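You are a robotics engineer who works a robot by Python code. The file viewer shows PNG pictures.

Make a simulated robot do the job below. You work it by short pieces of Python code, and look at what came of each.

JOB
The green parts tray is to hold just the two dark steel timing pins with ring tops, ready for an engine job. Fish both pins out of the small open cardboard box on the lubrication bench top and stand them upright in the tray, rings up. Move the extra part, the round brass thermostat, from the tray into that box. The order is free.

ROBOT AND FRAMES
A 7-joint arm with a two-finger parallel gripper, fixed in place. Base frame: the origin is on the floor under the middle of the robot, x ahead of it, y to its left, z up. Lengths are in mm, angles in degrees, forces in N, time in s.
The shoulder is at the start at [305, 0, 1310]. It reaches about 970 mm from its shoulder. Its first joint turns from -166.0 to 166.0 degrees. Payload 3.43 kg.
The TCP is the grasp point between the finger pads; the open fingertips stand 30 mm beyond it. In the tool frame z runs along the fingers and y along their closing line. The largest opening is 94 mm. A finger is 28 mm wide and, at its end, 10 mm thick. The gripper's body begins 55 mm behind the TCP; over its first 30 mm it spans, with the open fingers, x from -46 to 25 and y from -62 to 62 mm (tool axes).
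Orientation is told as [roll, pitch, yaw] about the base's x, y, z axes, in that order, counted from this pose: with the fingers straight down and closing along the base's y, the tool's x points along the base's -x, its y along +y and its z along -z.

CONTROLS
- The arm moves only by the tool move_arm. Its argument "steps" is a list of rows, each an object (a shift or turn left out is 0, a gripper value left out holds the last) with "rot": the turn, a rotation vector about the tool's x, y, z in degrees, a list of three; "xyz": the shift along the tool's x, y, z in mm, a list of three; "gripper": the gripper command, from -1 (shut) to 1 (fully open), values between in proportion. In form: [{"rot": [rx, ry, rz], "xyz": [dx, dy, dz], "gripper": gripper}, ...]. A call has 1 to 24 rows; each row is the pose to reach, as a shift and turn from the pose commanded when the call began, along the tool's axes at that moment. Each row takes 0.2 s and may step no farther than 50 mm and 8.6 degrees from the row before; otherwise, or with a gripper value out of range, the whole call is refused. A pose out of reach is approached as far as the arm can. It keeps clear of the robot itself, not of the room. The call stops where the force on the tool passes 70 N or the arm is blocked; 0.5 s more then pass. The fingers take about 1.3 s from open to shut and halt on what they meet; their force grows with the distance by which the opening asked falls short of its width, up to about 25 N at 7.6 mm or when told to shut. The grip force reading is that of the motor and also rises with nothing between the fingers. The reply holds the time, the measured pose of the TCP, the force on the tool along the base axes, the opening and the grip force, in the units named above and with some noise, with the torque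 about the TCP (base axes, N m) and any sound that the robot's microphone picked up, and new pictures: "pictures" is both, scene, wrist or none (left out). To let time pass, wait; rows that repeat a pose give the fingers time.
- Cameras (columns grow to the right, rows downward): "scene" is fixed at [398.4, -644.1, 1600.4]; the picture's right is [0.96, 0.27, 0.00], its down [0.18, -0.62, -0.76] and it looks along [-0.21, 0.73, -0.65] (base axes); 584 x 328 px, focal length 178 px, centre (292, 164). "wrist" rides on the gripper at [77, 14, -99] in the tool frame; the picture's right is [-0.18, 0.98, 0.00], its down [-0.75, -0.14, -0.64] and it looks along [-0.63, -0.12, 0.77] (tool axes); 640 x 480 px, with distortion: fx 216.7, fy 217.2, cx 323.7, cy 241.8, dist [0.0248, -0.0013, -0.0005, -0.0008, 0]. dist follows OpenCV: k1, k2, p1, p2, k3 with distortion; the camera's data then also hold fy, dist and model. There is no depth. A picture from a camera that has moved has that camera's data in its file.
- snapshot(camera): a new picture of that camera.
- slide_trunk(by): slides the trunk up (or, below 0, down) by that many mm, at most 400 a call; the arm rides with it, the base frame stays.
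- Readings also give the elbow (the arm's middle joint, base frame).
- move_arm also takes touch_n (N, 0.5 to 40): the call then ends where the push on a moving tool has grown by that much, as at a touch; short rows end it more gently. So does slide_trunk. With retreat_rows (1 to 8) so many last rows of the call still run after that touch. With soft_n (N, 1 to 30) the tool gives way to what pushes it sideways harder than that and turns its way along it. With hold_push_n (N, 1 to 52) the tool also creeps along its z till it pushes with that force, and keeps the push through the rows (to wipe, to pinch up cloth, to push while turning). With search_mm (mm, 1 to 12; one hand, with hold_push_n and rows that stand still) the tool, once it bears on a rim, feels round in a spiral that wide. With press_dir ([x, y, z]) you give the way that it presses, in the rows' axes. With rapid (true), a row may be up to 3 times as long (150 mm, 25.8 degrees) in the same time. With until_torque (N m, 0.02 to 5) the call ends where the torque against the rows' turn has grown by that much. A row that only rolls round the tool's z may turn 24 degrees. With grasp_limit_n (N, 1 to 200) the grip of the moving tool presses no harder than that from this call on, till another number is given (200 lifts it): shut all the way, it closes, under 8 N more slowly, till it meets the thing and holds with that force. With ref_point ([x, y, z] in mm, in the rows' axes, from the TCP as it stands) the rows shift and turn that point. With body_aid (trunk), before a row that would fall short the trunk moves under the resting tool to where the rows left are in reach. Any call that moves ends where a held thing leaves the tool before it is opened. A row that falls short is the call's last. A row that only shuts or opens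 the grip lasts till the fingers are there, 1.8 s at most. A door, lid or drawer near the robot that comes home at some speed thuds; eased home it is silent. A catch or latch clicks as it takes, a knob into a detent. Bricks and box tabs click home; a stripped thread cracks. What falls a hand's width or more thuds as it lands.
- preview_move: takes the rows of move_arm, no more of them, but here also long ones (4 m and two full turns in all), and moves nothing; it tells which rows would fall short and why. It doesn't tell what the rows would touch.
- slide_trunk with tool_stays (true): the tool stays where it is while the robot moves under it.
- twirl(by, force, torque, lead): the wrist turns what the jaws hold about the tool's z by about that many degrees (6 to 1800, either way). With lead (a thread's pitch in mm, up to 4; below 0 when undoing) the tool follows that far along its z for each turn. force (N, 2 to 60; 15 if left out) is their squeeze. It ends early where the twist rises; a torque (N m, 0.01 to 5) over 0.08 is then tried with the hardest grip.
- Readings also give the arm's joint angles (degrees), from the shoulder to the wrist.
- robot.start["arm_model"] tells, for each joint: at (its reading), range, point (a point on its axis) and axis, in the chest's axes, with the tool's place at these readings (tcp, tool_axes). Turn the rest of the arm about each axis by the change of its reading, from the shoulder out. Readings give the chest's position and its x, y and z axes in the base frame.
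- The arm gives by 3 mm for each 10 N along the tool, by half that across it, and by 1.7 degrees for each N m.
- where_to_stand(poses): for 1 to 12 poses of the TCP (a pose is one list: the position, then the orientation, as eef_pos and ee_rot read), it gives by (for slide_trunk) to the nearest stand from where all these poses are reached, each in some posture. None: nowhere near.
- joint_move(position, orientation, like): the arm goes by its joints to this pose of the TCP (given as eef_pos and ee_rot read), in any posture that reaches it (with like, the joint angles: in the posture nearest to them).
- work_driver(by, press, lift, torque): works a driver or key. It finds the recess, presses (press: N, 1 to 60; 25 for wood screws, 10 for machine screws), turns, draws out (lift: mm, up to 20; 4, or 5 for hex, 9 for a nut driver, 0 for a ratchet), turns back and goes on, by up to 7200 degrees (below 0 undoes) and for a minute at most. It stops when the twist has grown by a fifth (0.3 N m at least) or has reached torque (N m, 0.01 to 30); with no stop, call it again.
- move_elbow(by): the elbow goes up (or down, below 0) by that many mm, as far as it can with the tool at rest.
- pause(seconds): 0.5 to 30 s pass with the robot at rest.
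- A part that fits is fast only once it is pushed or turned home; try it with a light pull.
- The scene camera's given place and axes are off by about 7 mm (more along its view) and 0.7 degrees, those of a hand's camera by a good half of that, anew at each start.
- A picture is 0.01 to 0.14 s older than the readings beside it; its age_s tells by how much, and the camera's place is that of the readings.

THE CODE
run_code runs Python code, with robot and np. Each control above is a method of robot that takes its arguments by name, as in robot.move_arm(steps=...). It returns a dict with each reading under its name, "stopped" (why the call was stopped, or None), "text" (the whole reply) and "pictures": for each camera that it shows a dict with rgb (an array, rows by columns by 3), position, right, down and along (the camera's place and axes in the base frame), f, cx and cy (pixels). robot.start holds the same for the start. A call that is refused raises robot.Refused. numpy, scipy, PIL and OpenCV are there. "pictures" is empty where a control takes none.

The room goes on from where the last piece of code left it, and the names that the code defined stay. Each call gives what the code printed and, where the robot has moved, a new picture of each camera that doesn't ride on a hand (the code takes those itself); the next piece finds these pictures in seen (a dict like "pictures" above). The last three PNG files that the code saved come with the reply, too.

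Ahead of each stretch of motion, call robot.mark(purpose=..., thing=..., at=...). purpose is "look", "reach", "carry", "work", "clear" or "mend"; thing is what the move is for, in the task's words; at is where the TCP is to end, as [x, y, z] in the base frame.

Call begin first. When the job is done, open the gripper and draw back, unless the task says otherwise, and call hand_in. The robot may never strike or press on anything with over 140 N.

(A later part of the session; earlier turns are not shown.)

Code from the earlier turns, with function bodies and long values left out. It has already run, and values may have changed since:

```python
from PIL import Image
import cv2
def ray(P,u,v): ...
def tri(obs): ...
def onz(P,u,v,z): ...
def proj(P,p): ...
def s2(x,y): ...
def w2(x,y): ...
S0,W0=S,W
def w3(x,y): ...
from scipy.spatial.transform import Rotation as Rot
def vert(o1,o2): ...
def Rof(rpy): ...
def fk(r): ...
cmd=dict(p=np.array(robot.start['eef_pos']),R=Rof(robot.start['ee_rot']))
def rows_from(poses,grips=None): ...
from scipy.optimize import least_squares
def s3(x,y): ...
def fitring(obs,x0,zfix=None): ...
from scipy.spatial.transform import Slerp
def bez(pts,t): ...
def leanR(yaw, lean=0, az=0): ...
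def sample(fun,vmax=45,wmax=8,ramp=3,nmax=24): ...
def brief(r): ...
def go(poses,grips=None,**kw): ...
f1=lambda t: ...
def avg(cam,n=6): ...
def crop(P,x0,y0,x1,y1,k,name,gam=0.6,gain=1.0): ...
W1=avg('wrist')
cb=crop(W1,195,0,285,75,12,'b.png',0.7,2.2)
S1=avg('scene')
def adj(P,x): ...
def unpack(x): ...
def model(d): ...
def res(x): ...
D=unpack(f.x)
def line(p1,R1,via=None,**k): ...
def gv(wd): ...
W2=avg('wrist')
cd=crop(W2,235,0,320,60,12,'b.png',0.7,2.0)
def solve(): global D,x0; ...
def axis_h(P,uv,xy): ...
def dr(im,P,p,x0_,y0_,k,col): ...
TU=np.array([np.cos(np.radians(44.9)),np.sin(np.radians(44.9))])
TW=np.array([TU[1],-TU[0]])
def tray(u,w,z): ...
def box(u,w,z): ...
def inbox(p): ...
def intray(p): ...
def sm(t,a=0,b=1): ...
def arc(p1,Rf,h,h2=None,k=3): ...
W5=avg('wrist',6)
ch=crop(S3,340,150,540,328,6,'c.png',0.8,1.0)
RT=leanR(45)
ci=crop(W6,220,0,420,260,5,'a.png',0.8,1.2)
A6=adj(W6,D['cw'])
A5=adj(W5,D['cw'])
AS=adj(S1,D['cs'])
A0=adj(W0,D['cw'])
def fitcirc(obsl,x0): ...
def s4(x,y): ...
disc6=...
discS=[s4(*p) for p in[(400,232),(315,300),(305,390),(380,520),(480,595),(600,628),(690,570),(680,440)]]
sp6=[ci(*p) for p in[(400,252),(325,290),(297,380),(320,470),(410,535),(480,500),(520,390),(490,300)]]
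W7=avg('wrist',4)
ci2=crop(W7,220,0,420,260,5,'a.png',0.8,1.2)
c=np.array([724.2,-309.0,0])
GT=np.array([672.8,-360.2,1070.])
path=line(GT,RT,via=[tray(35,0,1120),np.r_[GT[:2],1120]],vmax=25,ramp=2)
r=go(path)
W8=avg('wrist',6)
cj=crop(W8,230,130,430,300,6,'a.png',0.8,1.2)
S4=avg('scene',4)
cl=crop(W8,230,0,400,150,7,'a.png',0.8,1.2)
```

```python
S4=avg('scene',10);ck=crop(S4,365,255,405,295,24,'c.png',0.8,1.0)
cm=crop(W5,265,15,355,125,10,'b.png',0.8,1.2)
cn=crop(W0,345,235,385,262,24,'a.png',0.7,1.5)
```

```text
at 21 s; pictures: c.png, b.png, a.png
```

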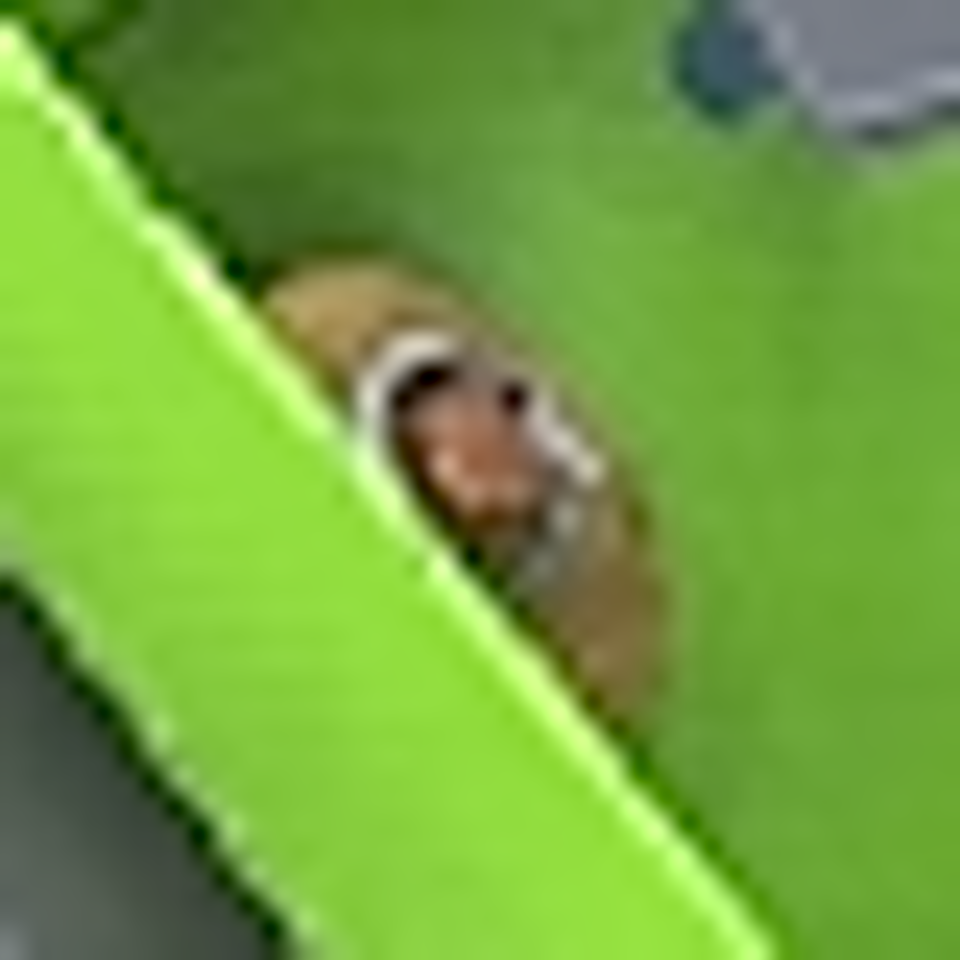

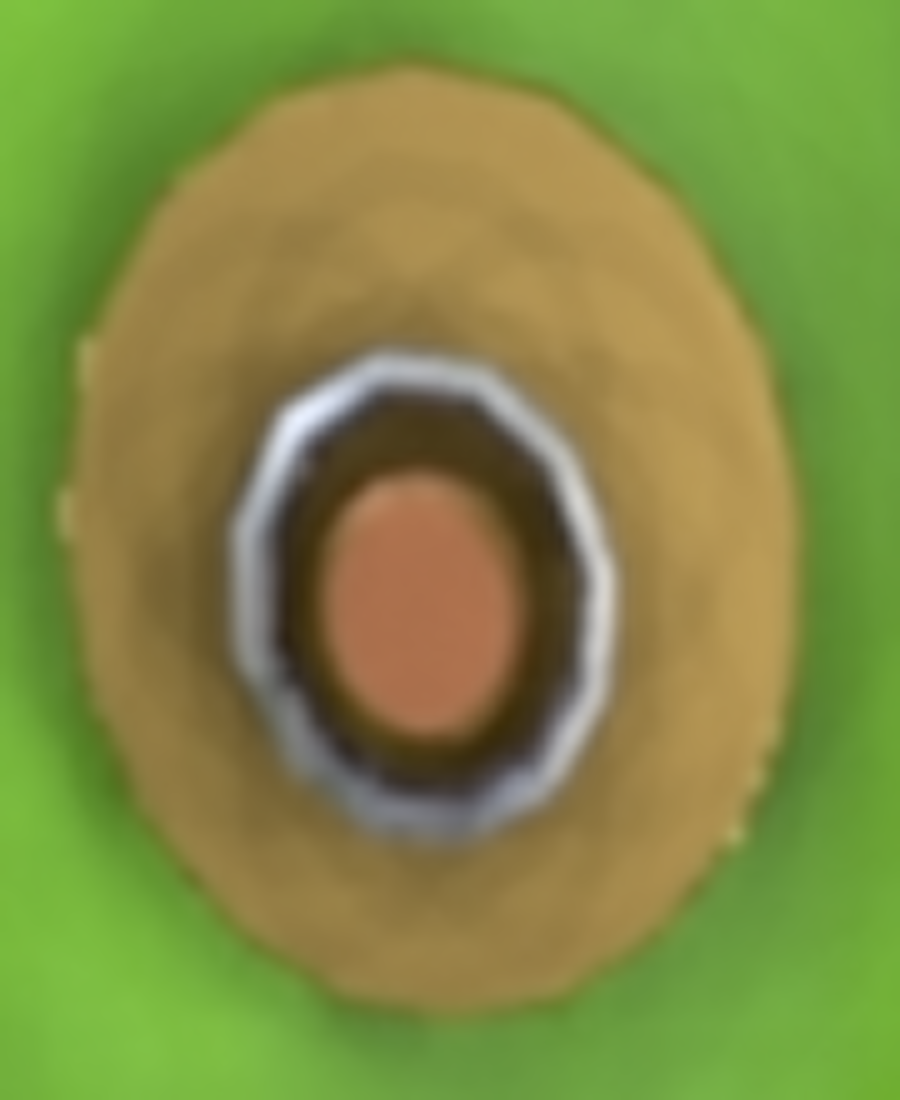

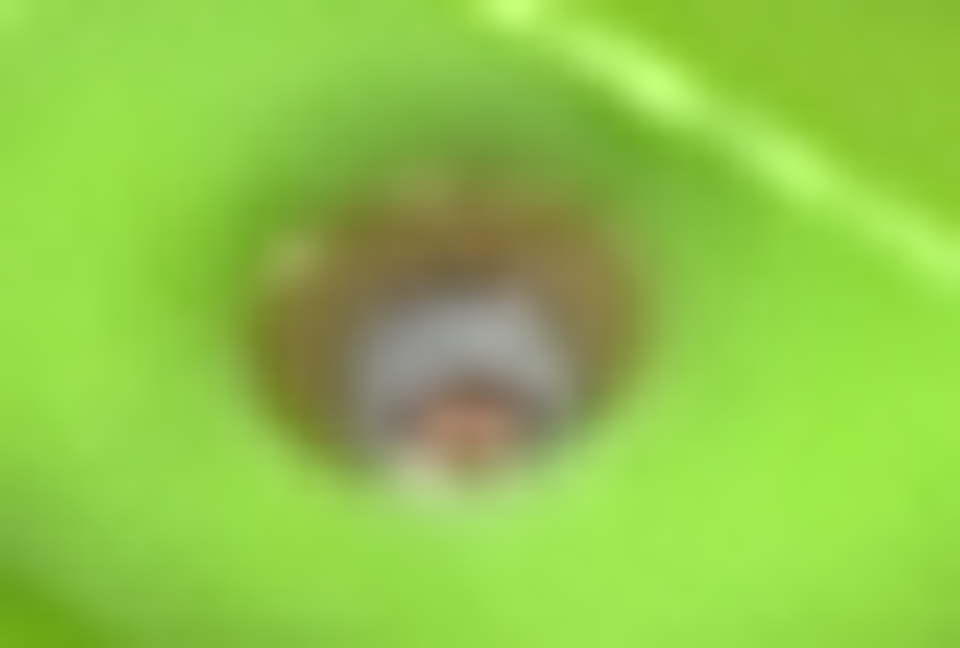

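```python
A8=adj(W8,D['cw'])
pre=[(A6,'d',disc6),(AS,'d',discS),(A6,'s',sp6),
 (A5,'d',[cm(*p) for p in[(412,60),(270,102),(178,178),(85,345),(65,520),(100,720),(200,890),(335,998),(455,1020),(570,995),(735,840),(803,530),(765,345),(675,195),(555,98)]]),
 (A5,'s',[cm(*p) for p in[(385,350),(280,405),(230,540),(235,640),(290,780),(440,845),(555,805),(620,600),(570,445),(495,365)]]),
 (A5,'c',[cm(*p) for p in[(415,470),(345,520),(323,605),(350,700),(430,740),(500,690),(522,605),(490,510)]]),
 (A6,'c',[ci(*p) for p in[(400,323),(346,400),(408,478),(463,400)]]),
 (AS,'cc',[s4(550,375)]),(A0,'cc',[cn(465,432)]),
 (A0,'d',[cn(*p) for p in[(245,330),(290,230),(450,175),(600,215),(655,300),(615,410),(290,440)]])]
post=[(A8,'d',[cl(*p) for p in[(348,5),(285,160),(268,350),(298,530),(365,680),(460,785),(570,848),(685,862),(805,832),(908,755),(995,635),(1055,475),(1072,290),(1035,100),(985,5)]]),
 (A8,'s',[cl(*p) for p in[(625,105),(510,205),(458,345),(462,480),(520,600),(600,672),(715,680),(810,620),(880,500),(888,360),(840,215),(750,118)]]),
 (A8,'c',[cl(*p) for p in[(670,278),(595,320),(567,410),(595,515),(672,557),(750,510),(778,410),(745,315)]]),
 (AS,'cc',[ck(478,460)]),
 (AS,'d',[ck(*p) for p in[(260,295),(350,255),(460,300),(570,390),(650,510),(672,620),(645,715)]])]
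def cres(obsl,c,n,g):
    o=[]
    for P,k,uvs in obsl:
        h,rad={'d':(0,g[0]),'s':(g[1],g[2]),'c':(g[3],g[4]),'cc':(g[3],0)}[k];cc_=c+h*n
        for uv in uvs:
            if k=='cc': o+=list((proj(P,cc_)-uv)*2);continue
            oo,d=ray(P,*uv);t=((cc_-oo)@n)/(d@n);p=oo+t*d;o.append((np.linalg.norm(p-cc_)-rad)/(t/260))
    return o
def nvec(a,b): n=np.r_[a*TU+b*TW,1];return n/np.linalg.norm(n)
def rs(x): return cres(pre,x[:3],nvec(*x[3:5]),x[10:])+cres(post,x[5:8],nvec(*x[8:10]),x[10:])
f=least_squares(rs,[673,-360,1036,0,0,625,-400,1036,0,0,26.3,16,12.7,20,6.5]);x=f.x
sd=np.sqrt(np.diag(np.linalg.inv(f.jac.T@f.jac)))*np.std(f.fun)
print(x.round(2),sd.round(2),np.std(f.fun),sep='\n');print(intray(x[5:8]),np.degrees(np.arctan(x[3:5])),np.degrees(np.arctan(x[8:10])))
TH=x
print('pin foot now',[intray(onz(A8,*cj(*p),1023)).round(1) for p in[(578,728),(708,712)]],'before',[intray(onz(adj(W7,D['cw']),*ci2(*p),1023)).round(1) for p in[(435,795),(557,772)]])
```

```text
[ 6.73280e+02 -3.59970e+02  1.03505e+03 -2.00000e-02  1.00000e-02
  6.07470e+02 -4.06630e+02  1.03491e+03 -1.00000e-02  0.00000e+00
  2.65500e+01  1.46100e+01  1.30600e+01  1.82000e+01  6.41000e+00]
[0.1  0.08 0.59 0.01 0.01 0.08 0.07 0.58 0.01 0.01 0.1  1.49 0.15 0.87
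 0.07]
0.4831693538024541
[-78.40705946 -11.74269144] [-0.90620265  0.40684202] [-0.50389856  0.04367492]
pin foot now [array([54.6, 10.9]), array([55. , -9.1])] before [array([54.6, 10.7]), array([ 54.4, -10.3])]
at 21 s; pictures: none, as the robot has not moved
```

```python
def angs(P,uvs,c,z): return np.sort([round(float(np.degrees(np.arctan2(*(onz(P,*uv,z)-c)[1::-1])))%360,1) for uv in uvs])
print(angs(A5,[cm(*p) for p in[(385,350),(280,405),(230,540),(495,365),(570,445),(620,600),(555,805),(440,845)]],TH[:3],1049.6))
print(angs(A8,[cl(*p) for p in[(625,105),(510,205),(458,345),(462,480),(600,672),(715,680),(810,620),(880,500),(888,360),(840,215),(750,118)]],TH[5:8],1049.6))
print(angs(A5,[cm(*p) for p in[(412,60),(270,102),(178,178),(335,998),(455,1020),(570,995),(803,530),(765,345),(675,195),(555,98)]],TH[:3],1035))
print(angs(A8,[cl(*p) for p in[(285,160),(268,350),(298,530),(570,848),(685,862),(805,832),(908,755),(995,635),(1055,475),(1072,290),(1035,100)]],TH[5:8],1035))
a=S1['rgb'][205:328,345:475];b=S4['rgb'][205:328,345:475]
Image.fromarray(cv2.resize(np.hstack([a,b,np.abs(a-b)*2]).clip(0,255).astype(np.uint8),None,fx=4,fy=4,interpolation=cv2.INTER_CUBIC)).save('a.png')
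print('floor corner',intray(onz(A8,*w2(236,5),1023)),'rim',[intray(onz(A8,*w2(*p),1099)).round(1) for p in[(0,185),(390,590),(1210,0),(960,565)]])
Rn=Rof(r['ee_rot']);pn=np.array(r['eef_pos'])
for uv,y in[(cj(357,407),-23.2),(cj(778,333),23.2)]:
    o,d=ray(A8,*uv);o=Rn.T@(o-pn);d=Rn.T@d;print('tip ray',[(o+d*(z-o[2])/d[2]).round(1) for z in(26,30,34)])
print('tips from scene',tri([(A8,*cj(310,410)),(AS,360+515/10,215+630/10)]),tri([(A8,*cj(820,325)),(AS,360+340/10,215+435/10)]))
```

```text
[ 35.6  72.5 127.2 166.  193.  224.5 256.9 290.1]
[ 13.4  47.5  78.3 109.6 137.3 167.9 196.2 226.2 259.6 289.3 315.5]
[ 14.2  35.1  55.4 132.6 154.7 175.7 195.6 215.9 236.7 252.7]
[ 17.6  37.4  58.4  78.2  98.2 118.3 137.9 157.6 278.3 297.5 317.4]
floor corner [-112.43843534   76.28104783] rim [array([-87.1,  73.8]), array([ 2.9, 74.6]), array([-77.6, -72.4]), array([ 20.8, -74. ])]
tip ray [array([ 14.4, -22.6,  26. ]), array([ 12.3, -23.7,  30. ]), array([ 10.2, -24.8,  34. ])]
tip ray [array([14.7, 23. , 26. ]), array([12.7, 23.4, 30. ]), array([10.6, 23.7, 34. ])]
tips from scene (array([ 684.3, -390.3, 1037.3]), [0.8, 0.8]) (array([ 637.5, -357. , 1055.3]), [0.5, 0.5])
at 21 s; pictures: a.png
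```

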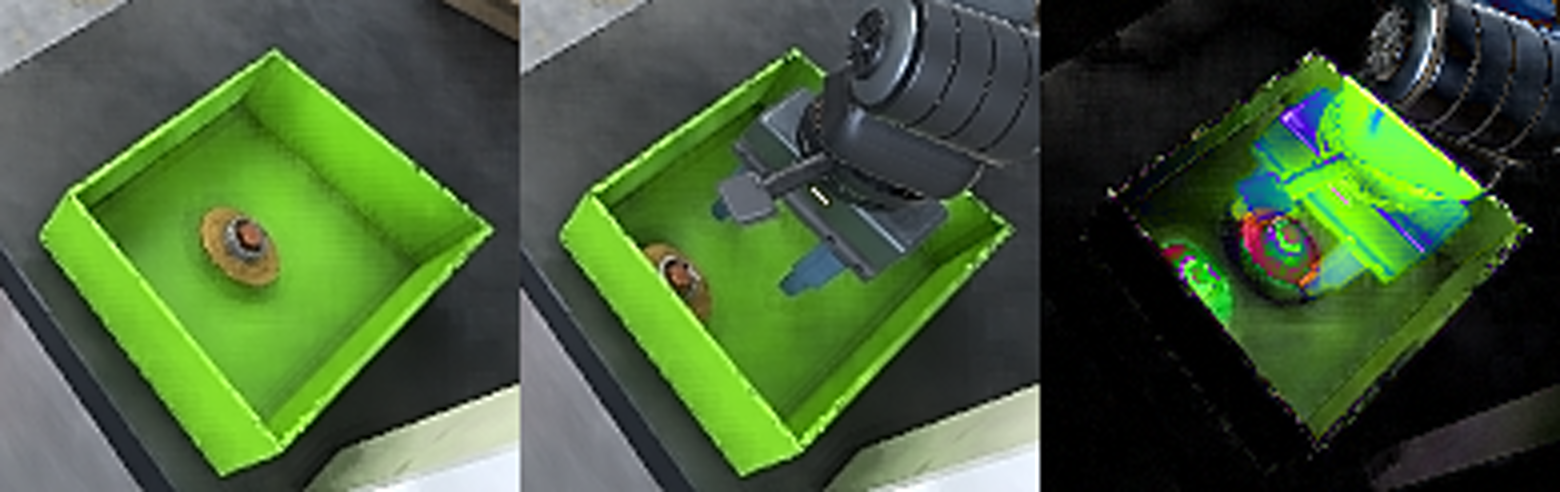

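```python
GT=np.array([607.9,-406.2,1059.5])
robot.mark(purpose='mend',thing='brass thermostat, which has slid along the tray',at=list(GT))
path=line(GT,RT,via=[tray(-5,0,1112),np.r_[GT[:2],1120],np.r_[GT[:2],1105]],vmax=22,ramp=2);print(len(path))
for p,R in path: print(p.round(1),intray(p).round(1))
r=go(path,[gv(72)]*len(path))
W9=avg('wrist',6)
cj=crop(W9,220,110,440,300,5,'a.png',0.8,1.2)
```

```text
9
[ 671.6 -361.  1076.2] [-0.8  1.2]
[ 666.5 -364.5 1087.2] [-6.9  0. ]
[ 654.5 -372.9 1099.3] [-21.3  -2.4]
[ 640.1 -383.1 1106.2] [-38.7  -5.3]
[ 624.7 -394.1 1106.9] [-57.4  -8.4]
[ 612.2 -403.1 1096.8] [-72.6 -10.9]
[ 608.3 -405.9 1078.5] [-77.4 -11.7]
[ 607.9 -406.2 1065.9] [-77.8 -11.7]
[ 607.9 -406.2 1059.5] [-77.8 -11.7]
{'stopped': None, 'clock': 23.8, 'eef_pos': [607.6, -408.6, 1058.4], 'ee_rot': [0.0, 0.0, 44.8], 'wrist_force': [0.2, 0.8, -1.0], 'wrist_torque': [0.02, 0.01, 0.0], 'gripper_width': 72.0, 'finger_force': 0.0, 'joint angles': [3.4, 87.1, 94.3, 108.6, 94.1, 86.9, 23.1], 'elbow': [707.0, -60.7, 1286.8]}
  > joints allow a turn about the tool's z of: [140.0, -200.0]
at 24 s; pictures: scene, a.png
```

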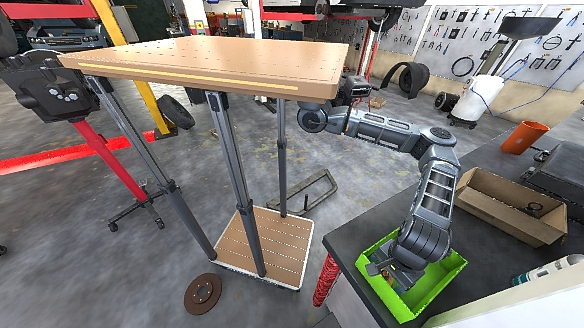

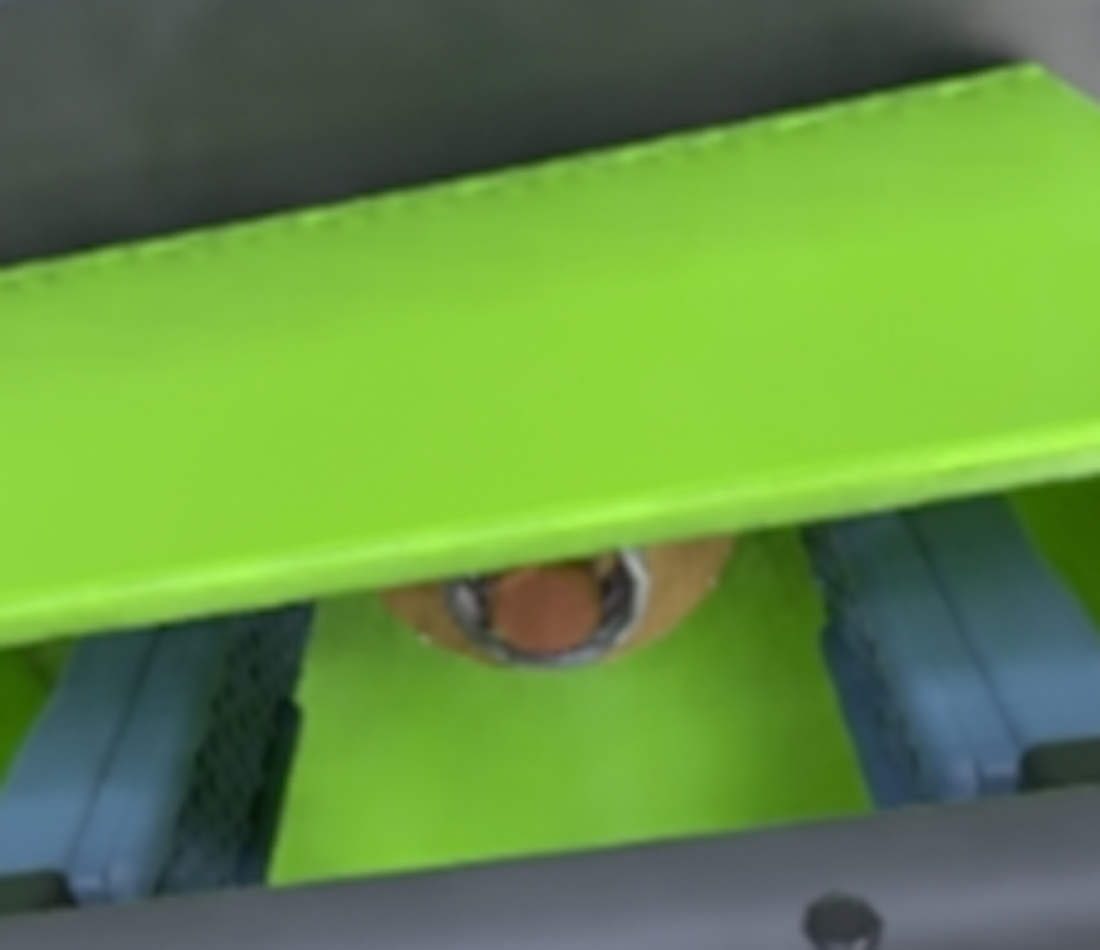

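```python
A9=adj(W9,D['cw'])
q=onz(A9,*cj(545,608),1053.2);print(q,Rof(r['ee_rot']).T@(q-np.array(r['eef_pos'])))
off=Rof(r['ee_rot']).T@(q-np.array(r['eef_pos']))
if abs(off[0])<4 and abs(off[1])<4:
    robot.mark(purpose='reach',thing='brass thermostat, by its flange',at=list(GT))
    r=go([(cmd['p'].copy(),cmd['R'])],[-1])
    W10=avg('wrist',4);cj=crop(W10,220,110,440,300,5,'a.png',0.8,1.2)
```

```text
[ 606.1 -407.  1053.2] [-0.06305863  2.19226449  5.2       ]
{'stopped': None, 'clock': 25.3, 'eef_pos': [607.3, -408.4, 1058.7], 'ee_rot': [0.2, 0.1, 44.8], 'wrist_force': [1.0, -1.1, 1.5], 'wrist_torque': [0.0, -0.05, -0.02], 'gripper_width': 50.4, 'finger_force': 24.5, 'joint angles': [3.3, 87.1, 94.2, 108.6, 94.0, 86.9, 23.1], 'elbow': [707.0, -60.7, 1286.8]}
  > mean force: [-0.03, -0.36, 0.5]
  > joints allow a turn about the tool's z of: [140.0, -200.0]
at 25 s; pictures: scene, a.png
```

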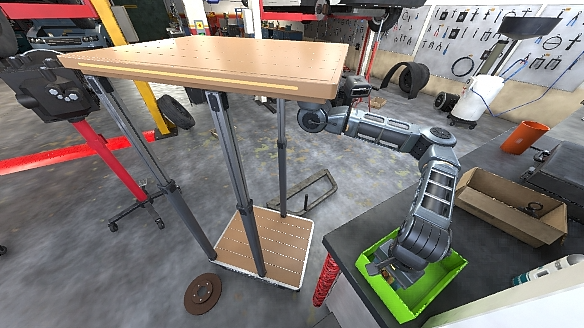

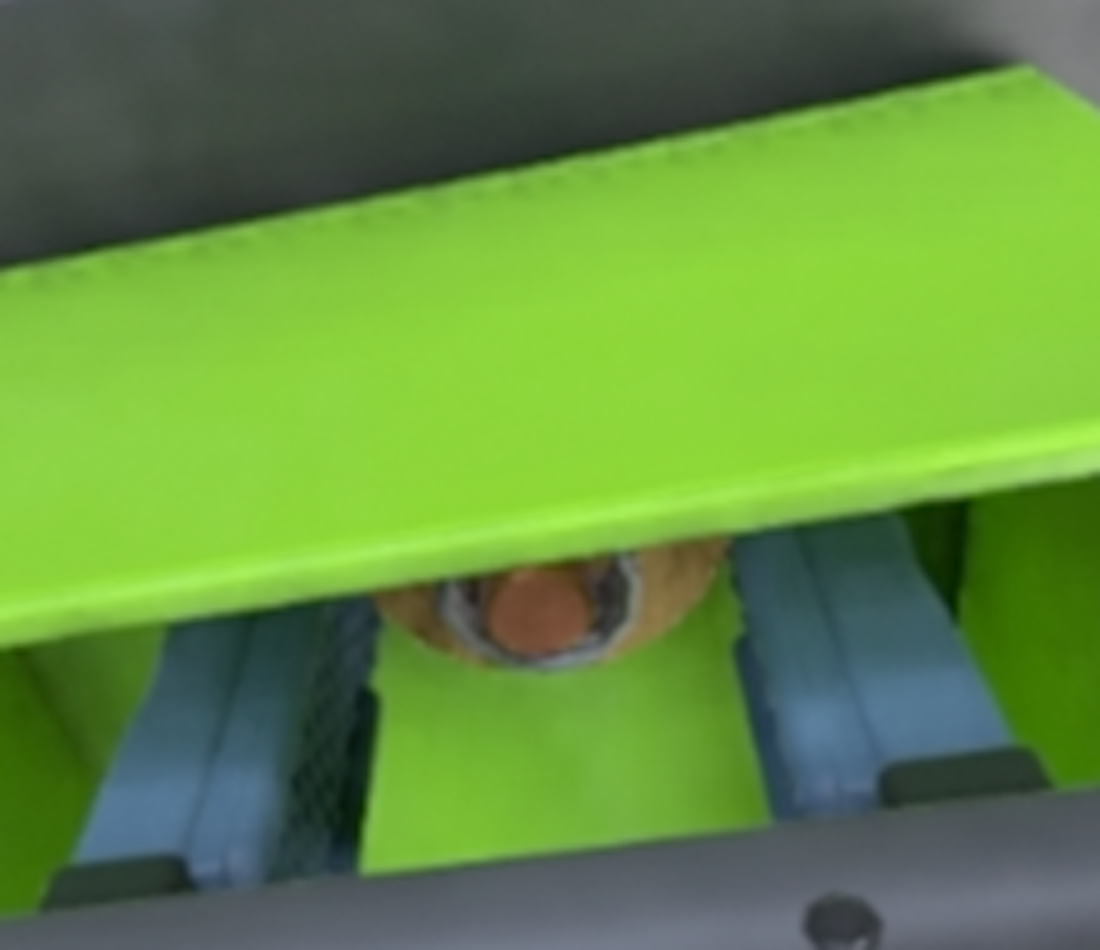

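```python
BO=np.array([914,-32.])
PB=box(74,79,1076);RB=leanR(146.3)
p0=cmd['p'].copy()
pts=[p0,p0+[2,2,130],p0+[4,4,165],np.r_[PB[:2],1228],np.r_[PB[:2],1215],PB]
fa=lambda t:(bez(pts,t),leanR(45+101.3*sm(t,.2,.8)))
path=sample(fa,42,7.8,2);print(len(path))
for p,R in path: print(p.round(0),'bottom',round(p[2]-37),inbox(p).round(0),intray(p).round(0))
print(robot.preview_move(steps=rows_from(path))['text'])
```

```text
22
[ 608. -406. 1073.] bottom 1036 [ -47. -481.] [-77. -12.]
[ 610. -404. 1100.] bottom 1063 [ -46. -479.] [-75. -12.]
[ 620. -394. 1137.] bottom 1100 [ -43. -465.] [-61. -12.]
[ 642. -373. 1164.] bottom 1127 [ -37. -435.] [-31. -11.]
[ 668. -347. 1180.] bottom 1143 [ -29. -399.] [  7. -11.]
[ 696. -321. 1191.] bottom 1154 [ -21. -361.] [ 45. -10.]
[ 721. -296. 1197.] bottom 1160 [ -14. -327.] [ 80. -10.]
[ 745. -273. 1202.] bottom 1165 [  -7. -294.] [113.  -9.]
[ 768. -251. 1205.] bottom 1168 [   0. -263.] [146.  -9.]
[ 791. -228. 1207.] bottom 1170 [   7. -231.] [178.  -8.]
[ 814. -206. 1209.] bottom 1172 [  14. -200.] [210.  -8.]
[ 837. -184. 1209.] bottom 1172 [  20. -169.] [241.  -7.]
[ 860. -162. 1209.] bottom 1172 [  27. -138.] [273.  -7.]
[ 883. -139. 1208.] bottom 1171 [  34. -106.] [306.  -6.]
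[ 907. -116. 1205.] bottom 1168 [ 41. -74.] [339.  -6.]
[ 932.  -92. 1201.] bottom 1164 [ 48. -40.] [373.  -5.]
[ 959.  -66. 1194.] bottom 1157 [56. -3.] [412.  -5.]
[ 987.  -39. 1180.] bottom 1143 [64. 34.] [450.  -4.]
[1009.  -17. 1154.] bottom 1117 [71. 65.] [481.  -4.]
[1018.   -8. 1117.] bottom 1080 [74. 78.] [494.  -4.]
[1019.   -7. 1090.] bottom 1053 [74. 79.] [495.  -4.]
[1019.   -7. 1076.] bottom 1039 [74. 79.] [495.  -4.]
every row is in reach
at 25 s; pictures: scene
```

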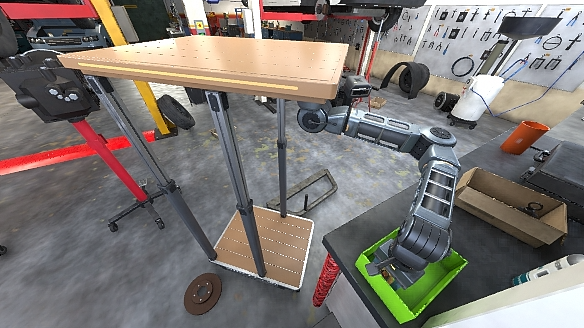

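```python
robot.mark(purpose='carry',thing='brass thermostat into the cardboard box',at=[float(PB[0]),float(PB[1]),1061])
r=go(path)
W11=avg('wrist',6);S5=avg('scene',6)
Image.fromarray((255*(W11['rgb']/255)**0.7).astype(np.uint8)).resize((1280,960),Image.LANCZOS).save('w.png')
ch=crop(S5,340,140,584,328,6,'c.png',0.8,1.0)
```

```text
{'stopped': None, 'clock': 30.9, 'eef_pos': [1017.6, -10.1, 1078.1], 'ee_rot': [-0.1, -0.1, 146.1], 'wrist_force': [0.3, 0.2, -1.1], 'wrist_torque': [0.01, -0.01, 0.01], 'gripper_width': 50.4, 'finger_force': 25.0, 'joint angles': [-24.5, 89.3, 93.2, 54.3, 88.9, 86.9, 4.3], 'elbow': [687.7, 133.0, 1305.2]}
  > joints allow a turn about the tool's z of: [160.0, -170.0]
at 31 s; pictures: scene, w.png, c.png
```

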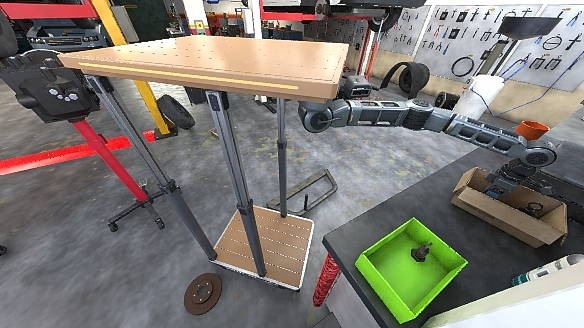

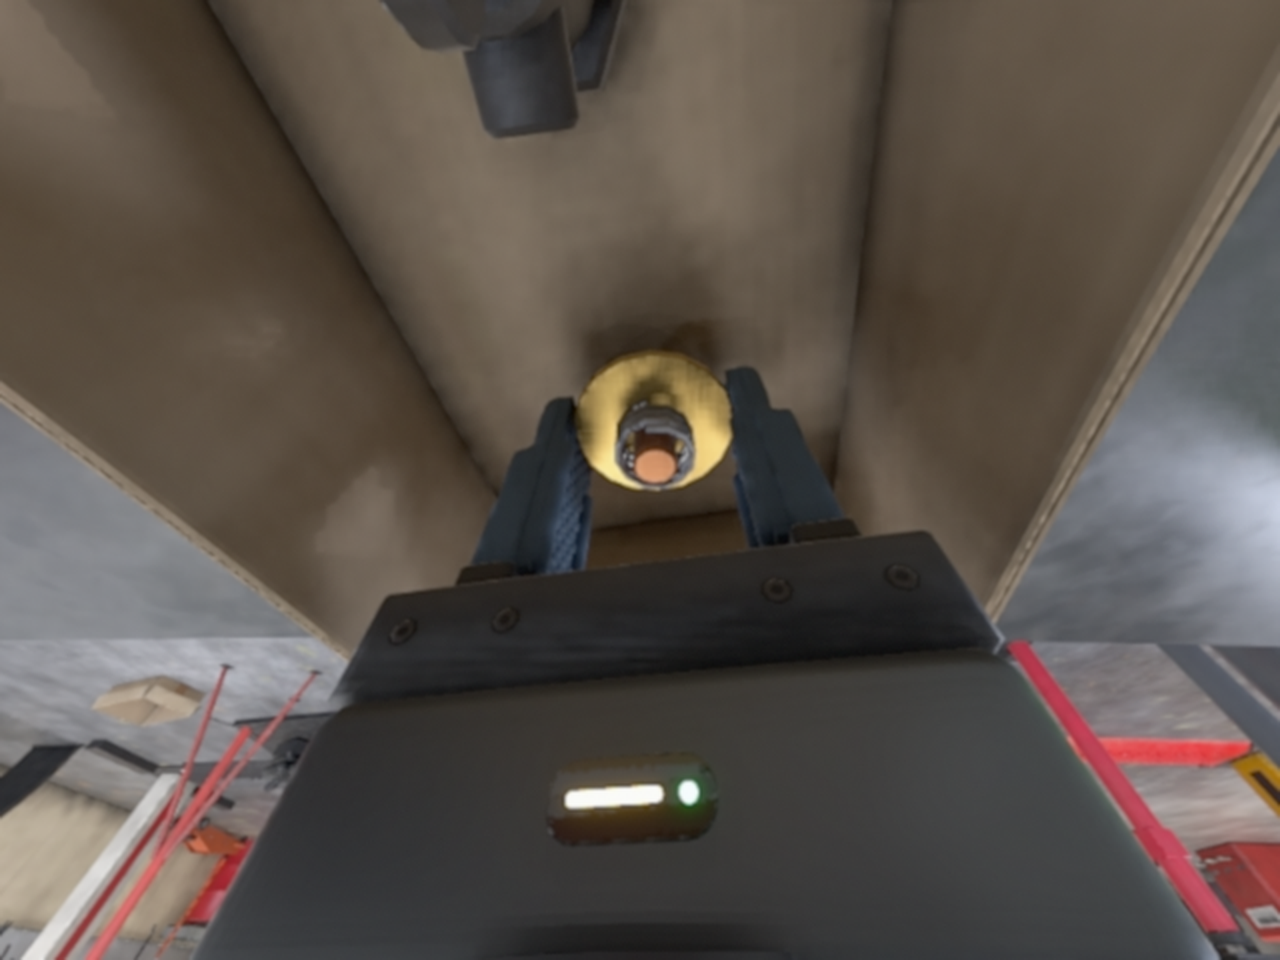

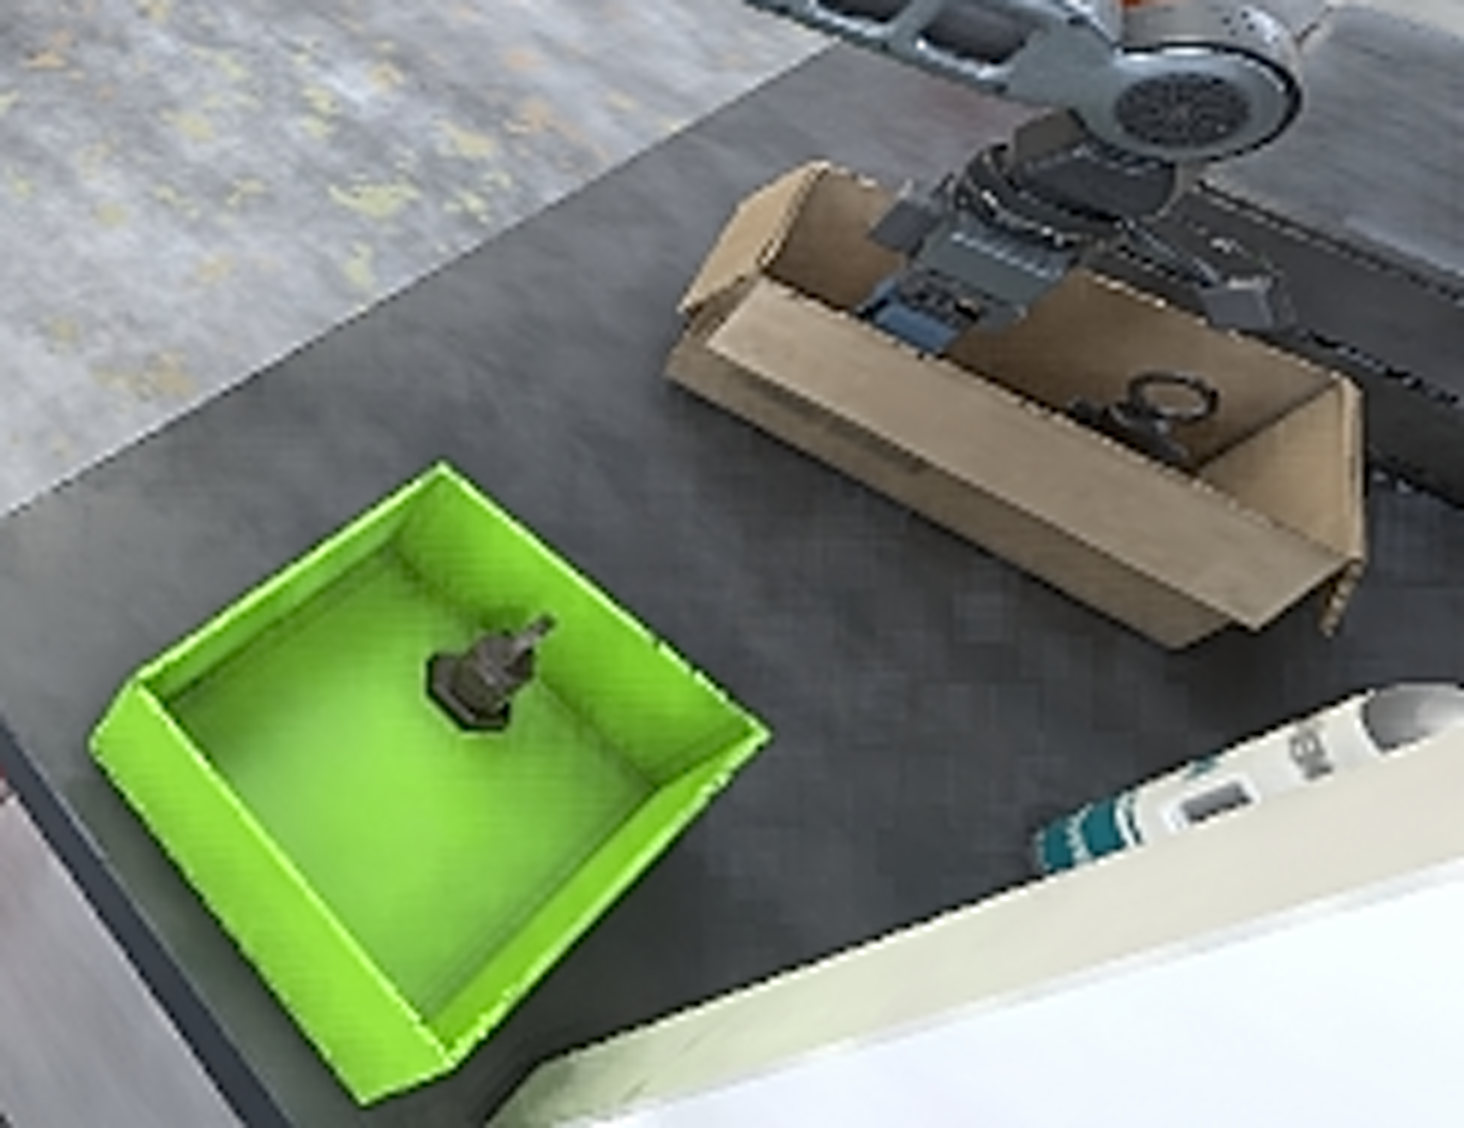

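```python
A11=adj(W11,D['cw'])
print([inbox(onz(A11,*w2(*p),1119)).round(0) for p in[(0,395),(330,645),(1240,130),(990,610)]],inbox(np.array(r['eef_pos'])))
path=[(np.r_[PB[:2],z],RB) for z in (1070,1065,1062,1060,1058,1056,1054,1052)]
r=go(path,touch_n=2.5)
W12=avg('wrist',6);cj=crop(W12,220,130,440,300,5,'a.png',0.7,1.4)
```

```text
[array([141., 161.]), array([ 69., 161.]), array([142.,   4.]), array([54.,  1.])] [74.01251049 75.7279228 ]
{'stopped': "stopped in row 6: the force on the tool changed by as much as was asked; the commanded pose now lies on the row's line, as far along as the tool got", 'clock': 32.6, 'eef_pos': [1021.1, -10.9, 1059.3], 'ee_rot': [-0.1, -0.1, 146.1], 'wrist_force': [-0.1, -0.8, 0.8], 'wrist_torque': [0.04, 0.01, -0.01], 'gripper_width': 50.4, 'finger_force': 24.7, 'joint angles': [-24.3, 88.0, 93.9, 53.6, 89.5, 85.6, 4.6], 'elbow': [686.4, 130.3, 1294.1]}
  > joints allow a turn about the tool's z of: [160.0, -170.0]
  > stopped in row 6: the force on the tool changed by as much as was asked; the commanded pose now lies on the row's line, as far along as the tool got
at 33 s; pictures: scene, a.png
```

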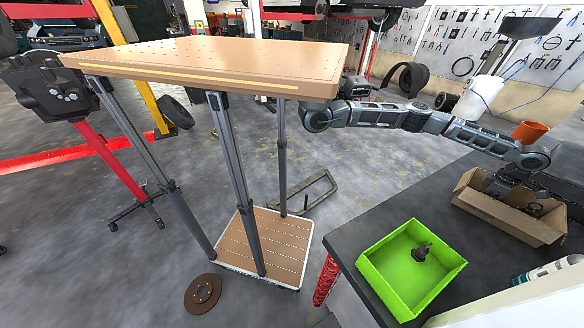

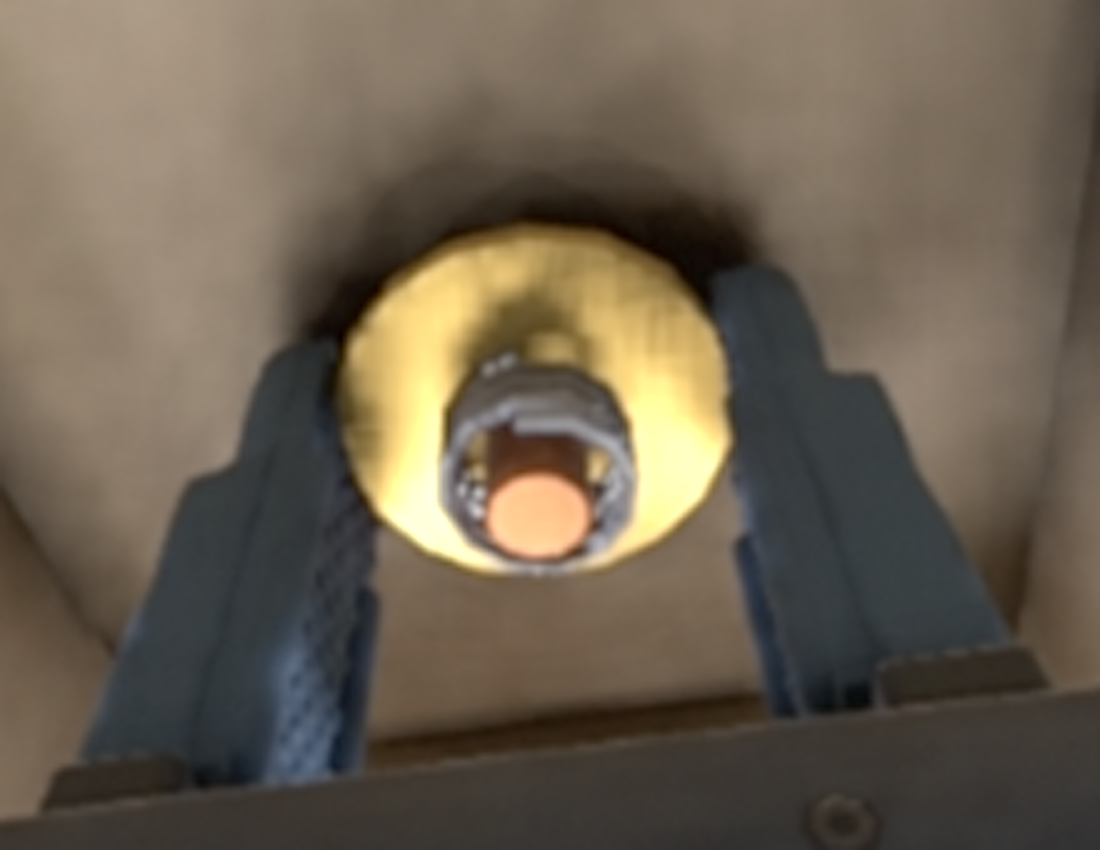

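```python
def grasp2(xy,yaw,lean,zp=1066):
    R=leanR(yaw,lean,yaw-180);return np.r_[xy,zp]-19*R[:,2],R
for lean in (20,23,26,29):
    g,R=grasp2([1111,-62],142,lean);pre=g-60*R[:,2]
    gt,Rt=grasp2(tray(-55,0,0)[:2],45,lean)
    wr=g-205*R[:,2]
    print(lean,g.round(0),np.linalg.norm(wr-[306,0,1310]).round(0),robot.preview_move(steps=rows_from([(cmd['p']+[0,0,60],cmd['R']),(pre,R),(g,R),(g+[0,0,135],R),(gt+[0,0,135],Rt),(gt,Rt)]))['text'])
```

```text
20 [1106.  -58. 1084.] 746.0 every row is in reach
23 [1105.  -57. 1083.] 737.0 every row is in reach
26 [1104.  -57. 1083.] 729.0 every row is in reach
29 [1104.  -56. 1083.] 721.0 every row is in reach
at 33 s; pictures: scene
```

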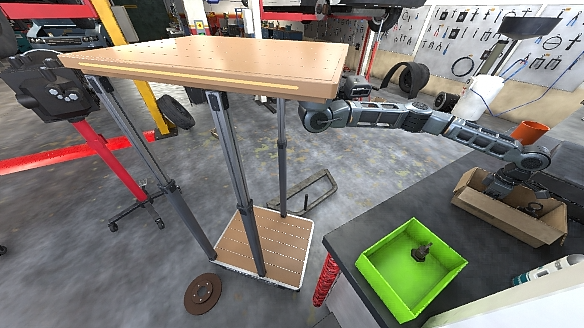

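```python
robot.mark(purpose='clear',thing='brass thermostat, set down in the box',at=[float(cmd['p'][0]),float(cmd['p'][1]),1100])
r=go([(cmd['p'].copy(),cmd['R'])],[gv(68)])
g2,R2=grasp2([1111,-62],142,26);pre=g2-58*R2[:,2]
p0=cmd['p'].copy();sl=Slerp([0,1],Rot.from_matrix([cmd['R'],R2]))
pts=[p0,p0+[0,0,65],np.r_[(p0[:2]+pre[:2])/2,1150],pre]
path=sample(lambda t:(bez(pts,t),sl(sm(t,.2,1)).as_matrix()),28,6,2);print(len(path))
for p,R in path: print(p.round(0),(p+R@[-46,0,-55]).round(0),(p+R@[0,0,30]).round(0))
robot.mark(purpose='reach',thing='far timing pin in the cardboard box',at=[float(v) for v in pre])
r=go(path,[gv(68) if p[2]<1105 else gv(50) for p,R in path])
W13=avg('wrist',8);S6=avg('scene',4)
Image.fromarray((255*(W13['rgb']/255)**0.7).astype(np.uint8)).resize((1280,960),Image.LANCZOS).save('w.png')
co=crop(W13,265,120,375,250,9,'a.png',0.7,2.0)
```

```text
{'stopped': None, 'clock': 33.3, 'eef_pos': [1021.4, -10.8, 1059.4], 'ee_rot': [-0.1, -0.1, 146.1], 'wrist_force': [-0.3, -0.5, 0.6], 'wrist_torque': [0.02, -0.01, 0.05], 'gripper_width': 67.4, 'finger_force': 0.0, 'joint angles': [-24.2, 88.0, 93.8, 53.5, 89.4, 85.7, 4.7], 'elbow': [688.7, 129.7, 1294.3]}
  > mean force: [0.06, -0.13, -0.19]
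  > joints allow a turn about the tool's z of: [160.0, -170.0]
9
[1021.  -11. 1068.] [ 983.   15. 1123.] [1021.  -11. 1038.]
[1023.  -12. 1084.] [ 985.   14. 1139.] [1023.  -12. 1054.]
[1029.  -15. 1108.] [ 990.   12. 1162.] [1029.  -15. 1078.]
[1038.  -19. 1124.] [ 996.   11. 1173.] [1041.  -21. 1094.]
[1046.  -23. 1132.] [1001.   10. 1177.] [1051.  -26. 1103.]
[1055.  -27. 1137.] [1007.    9. 1176.] [1062.  -32. 1108.]
[1066.  -32. 1139.] [1016.    6. 1173.] [1075.  -39. 1111.]
[1077.  -38. 1138.] [1026.    2. 1168.] [1087.  -46. 1111.]
[1084.  -41. 1135.] [ 1.033e+03 -1.000e+00  1.164e+03] [1095.  -49. 1108.]
{'stopped': None, 'clock': 35.6, 'eef_pos': [1083.5, -39.7, 1136.7], 'ee_rot': [0.2, 26.0, 142.0], 'wrist_force': [0.1, -0.8, -0.5], 'wrist_torque': [0.01, 0.03, -0.01], 'gripper_width': 49.7, 'finger_force': 0.1, 'joint angles': [-27.7, 88.5, 84.7, 56.7, 89.6, 67.9, 10.0], 'elbow': [681.5, 152.4, 1303.9]}
  > joints allow a turn about the tool's z of: [160.0, -180.0]
at 36 s; pictures: scene, w.png, a.png
```

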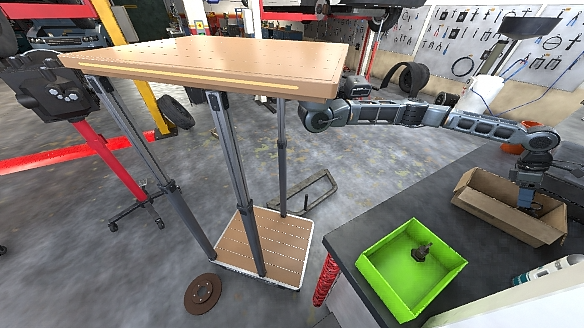

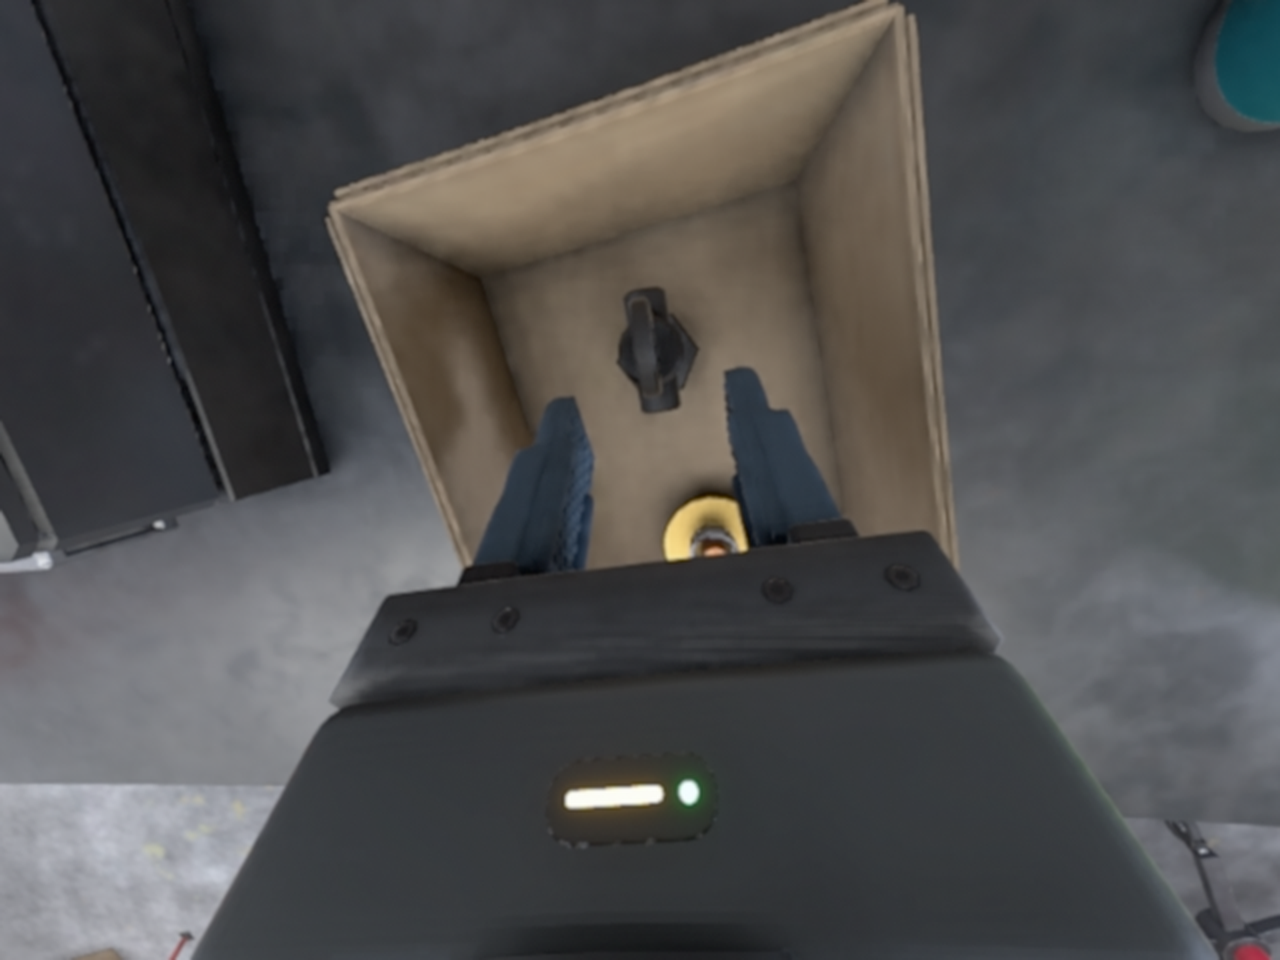

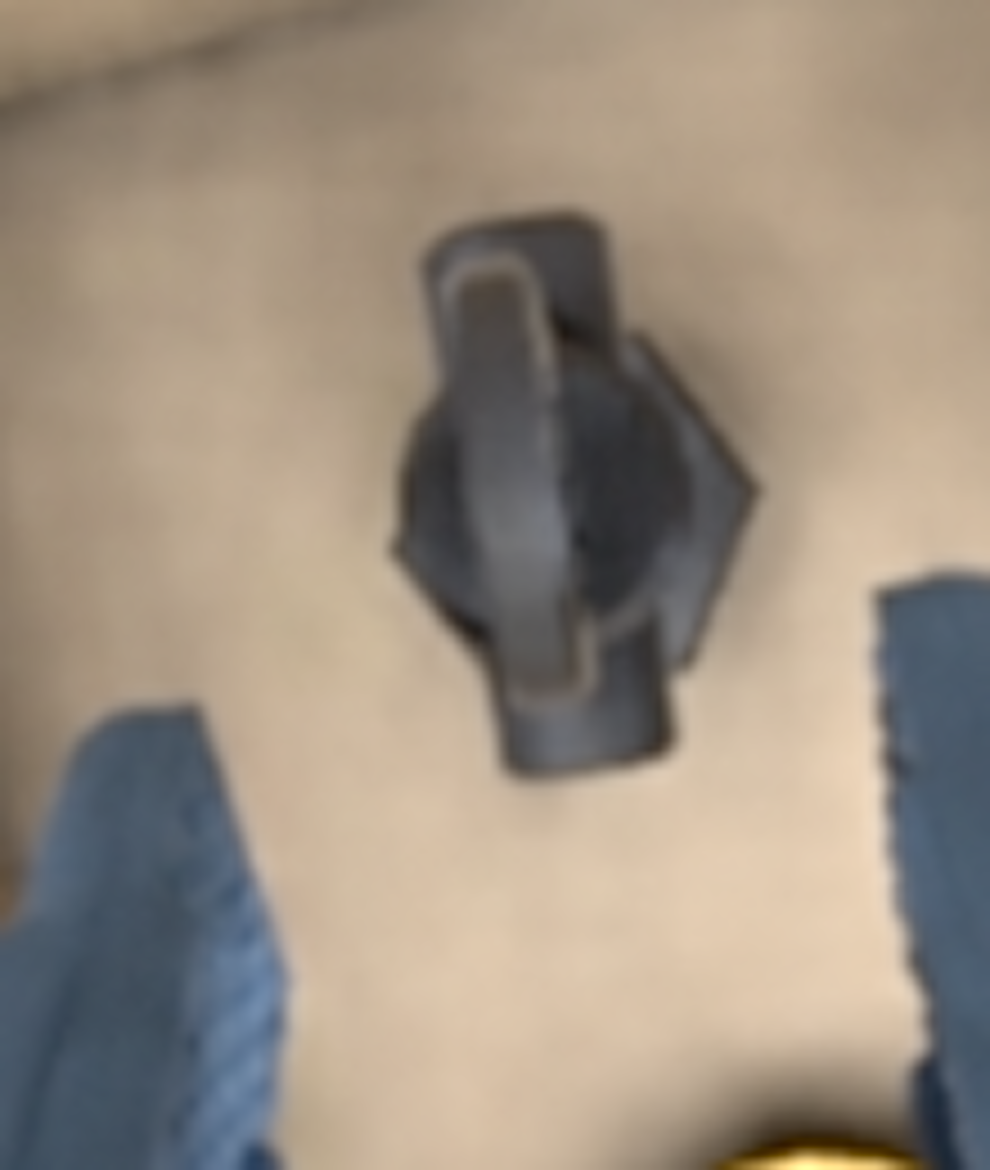

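```python
A13=adj(W13,D['cw']);A1=adj(W1,D['cw']);A2=adj(W2,D['cw'])
print(A13['position'])
print('bar end',tri([(A13,*co(590,770)),(A2,*cd(560,595)),(A11,*w2(535,133)),(A1,*cb(615,727))]))
print('ring',tri([(A13,*co(520,478)),(AS,*s3(905,510))]))
print('hex',tri([(A13,*co(688,668)),(A11,*w2(598,88)),(A2,*cd(797,445))]))
for z in(1074,1080):
  a,b=onz(A13,*co(398,510),z),onz(A13,*co(690,480),z);print(z,'collar',(a+b)/2,np.linalg.norm(a-b))
a,b=onz(A13,*co(393,548),1034),onz(A13,*co(758,490),1034);print('hex',(a+b)/2,np.linalg.norm(a-b),np.degrees(np.arctan2(*(a-b)[1::-1])))
a,b=onz(A13,*co(515,217),1066),onz(A13,*co(590,770),1066);print('bar',(a+b)/2,np.linalg.norm(a-b),np.degrees(np.arctan2(*(a-b)[1::-1])))
a,b=onz(A13,*co(492,255),1095),onz(A13,*co(548,703),1095);print('ring',(a+b)/2,np.linalg.norm(a-b),np.degrees(np.arctan2(*(a-b)[1::-1])))
print('box far corners',[inbox(onz(A13,*w2(*p),1119)).round(0) for p in[(340,210),(897,17)]])
```

```text
[1099.81682588  -66.60635378 1261.11025746]
bar end (array([1091.8,  -47.2, 1064.6]), [1.4, 1.3, 0.4, 1.1])
ring (array([1112.3,  -63.7, 1108.3]), [1.0, 1.0])
hex (array([1090.1,  -59.8, 1006.6]), [0.6, 1.6, 1.3])
1074 collar [1113.25  -64.2  1074.  ] 26.97424697744122
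1080 collar [1112.85  -64.3  1080.  ] 26.126806157661136
hex [1111.85  -64.1  1034.  ] 41.16807015151418 51.014157065950904
bar [1112.55  -64.25 1066.  ] 50.743472486616405 -39.24173983563327
ring [1113.6  -63.8 1095. ] 34.77527857544792 -40.10090754621209
box far corners [array([241., 162.]), array([242.,   3.])]
at 36 s; pictures: none, as the robot has not moved
```

```python
g2,R2=grasp2([1112.6,-64.2],140.7,26,1069)
robot.mark(purpose='reach',thing='far timing pin, by its body',at=[float(v) for v in g2])
path=line(g2,R2,vmax=22,ramp=2);print(len(path),g2)
r=go(path)
W14=avg('wrist',6);co=crop(W14,230,130,430,300,6,'a.png',0.7,1.8)
A14=adj(W14,D['cw']);print(proj(A14,[1112.6,-64.2,1079]),proj(A14,[1112.6,-64.2,1117]))
```

```text
5 [1106.15464482  -58.92453791 1086.07708688]
{'stopped': None, 'clock': 37.2, 'eef_pos': [1105.4, -56.7, 1086.9], 'ee_rot': [0.2, 26.1, 140.8], 'wrist_force': [0.5, -0.9, -0.7], 'wrist_torque': [0.02, 0.0, -0.02], 'gripper_width': 49.7, 'finger_force': 0.0, 'joint angles': [-21.6, 85.0, 85.2, 46.2, 89.6, 64.8, 16.5], 'elbow': [691.5, 111.9, 1278.4]}
  > joints allow a turn about the tool's z of: [150.0, -190.0]
[324.77254829 220.71500374] [319.56111993 234.32352946]
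at 37 s; pictures: scene, a.png
```

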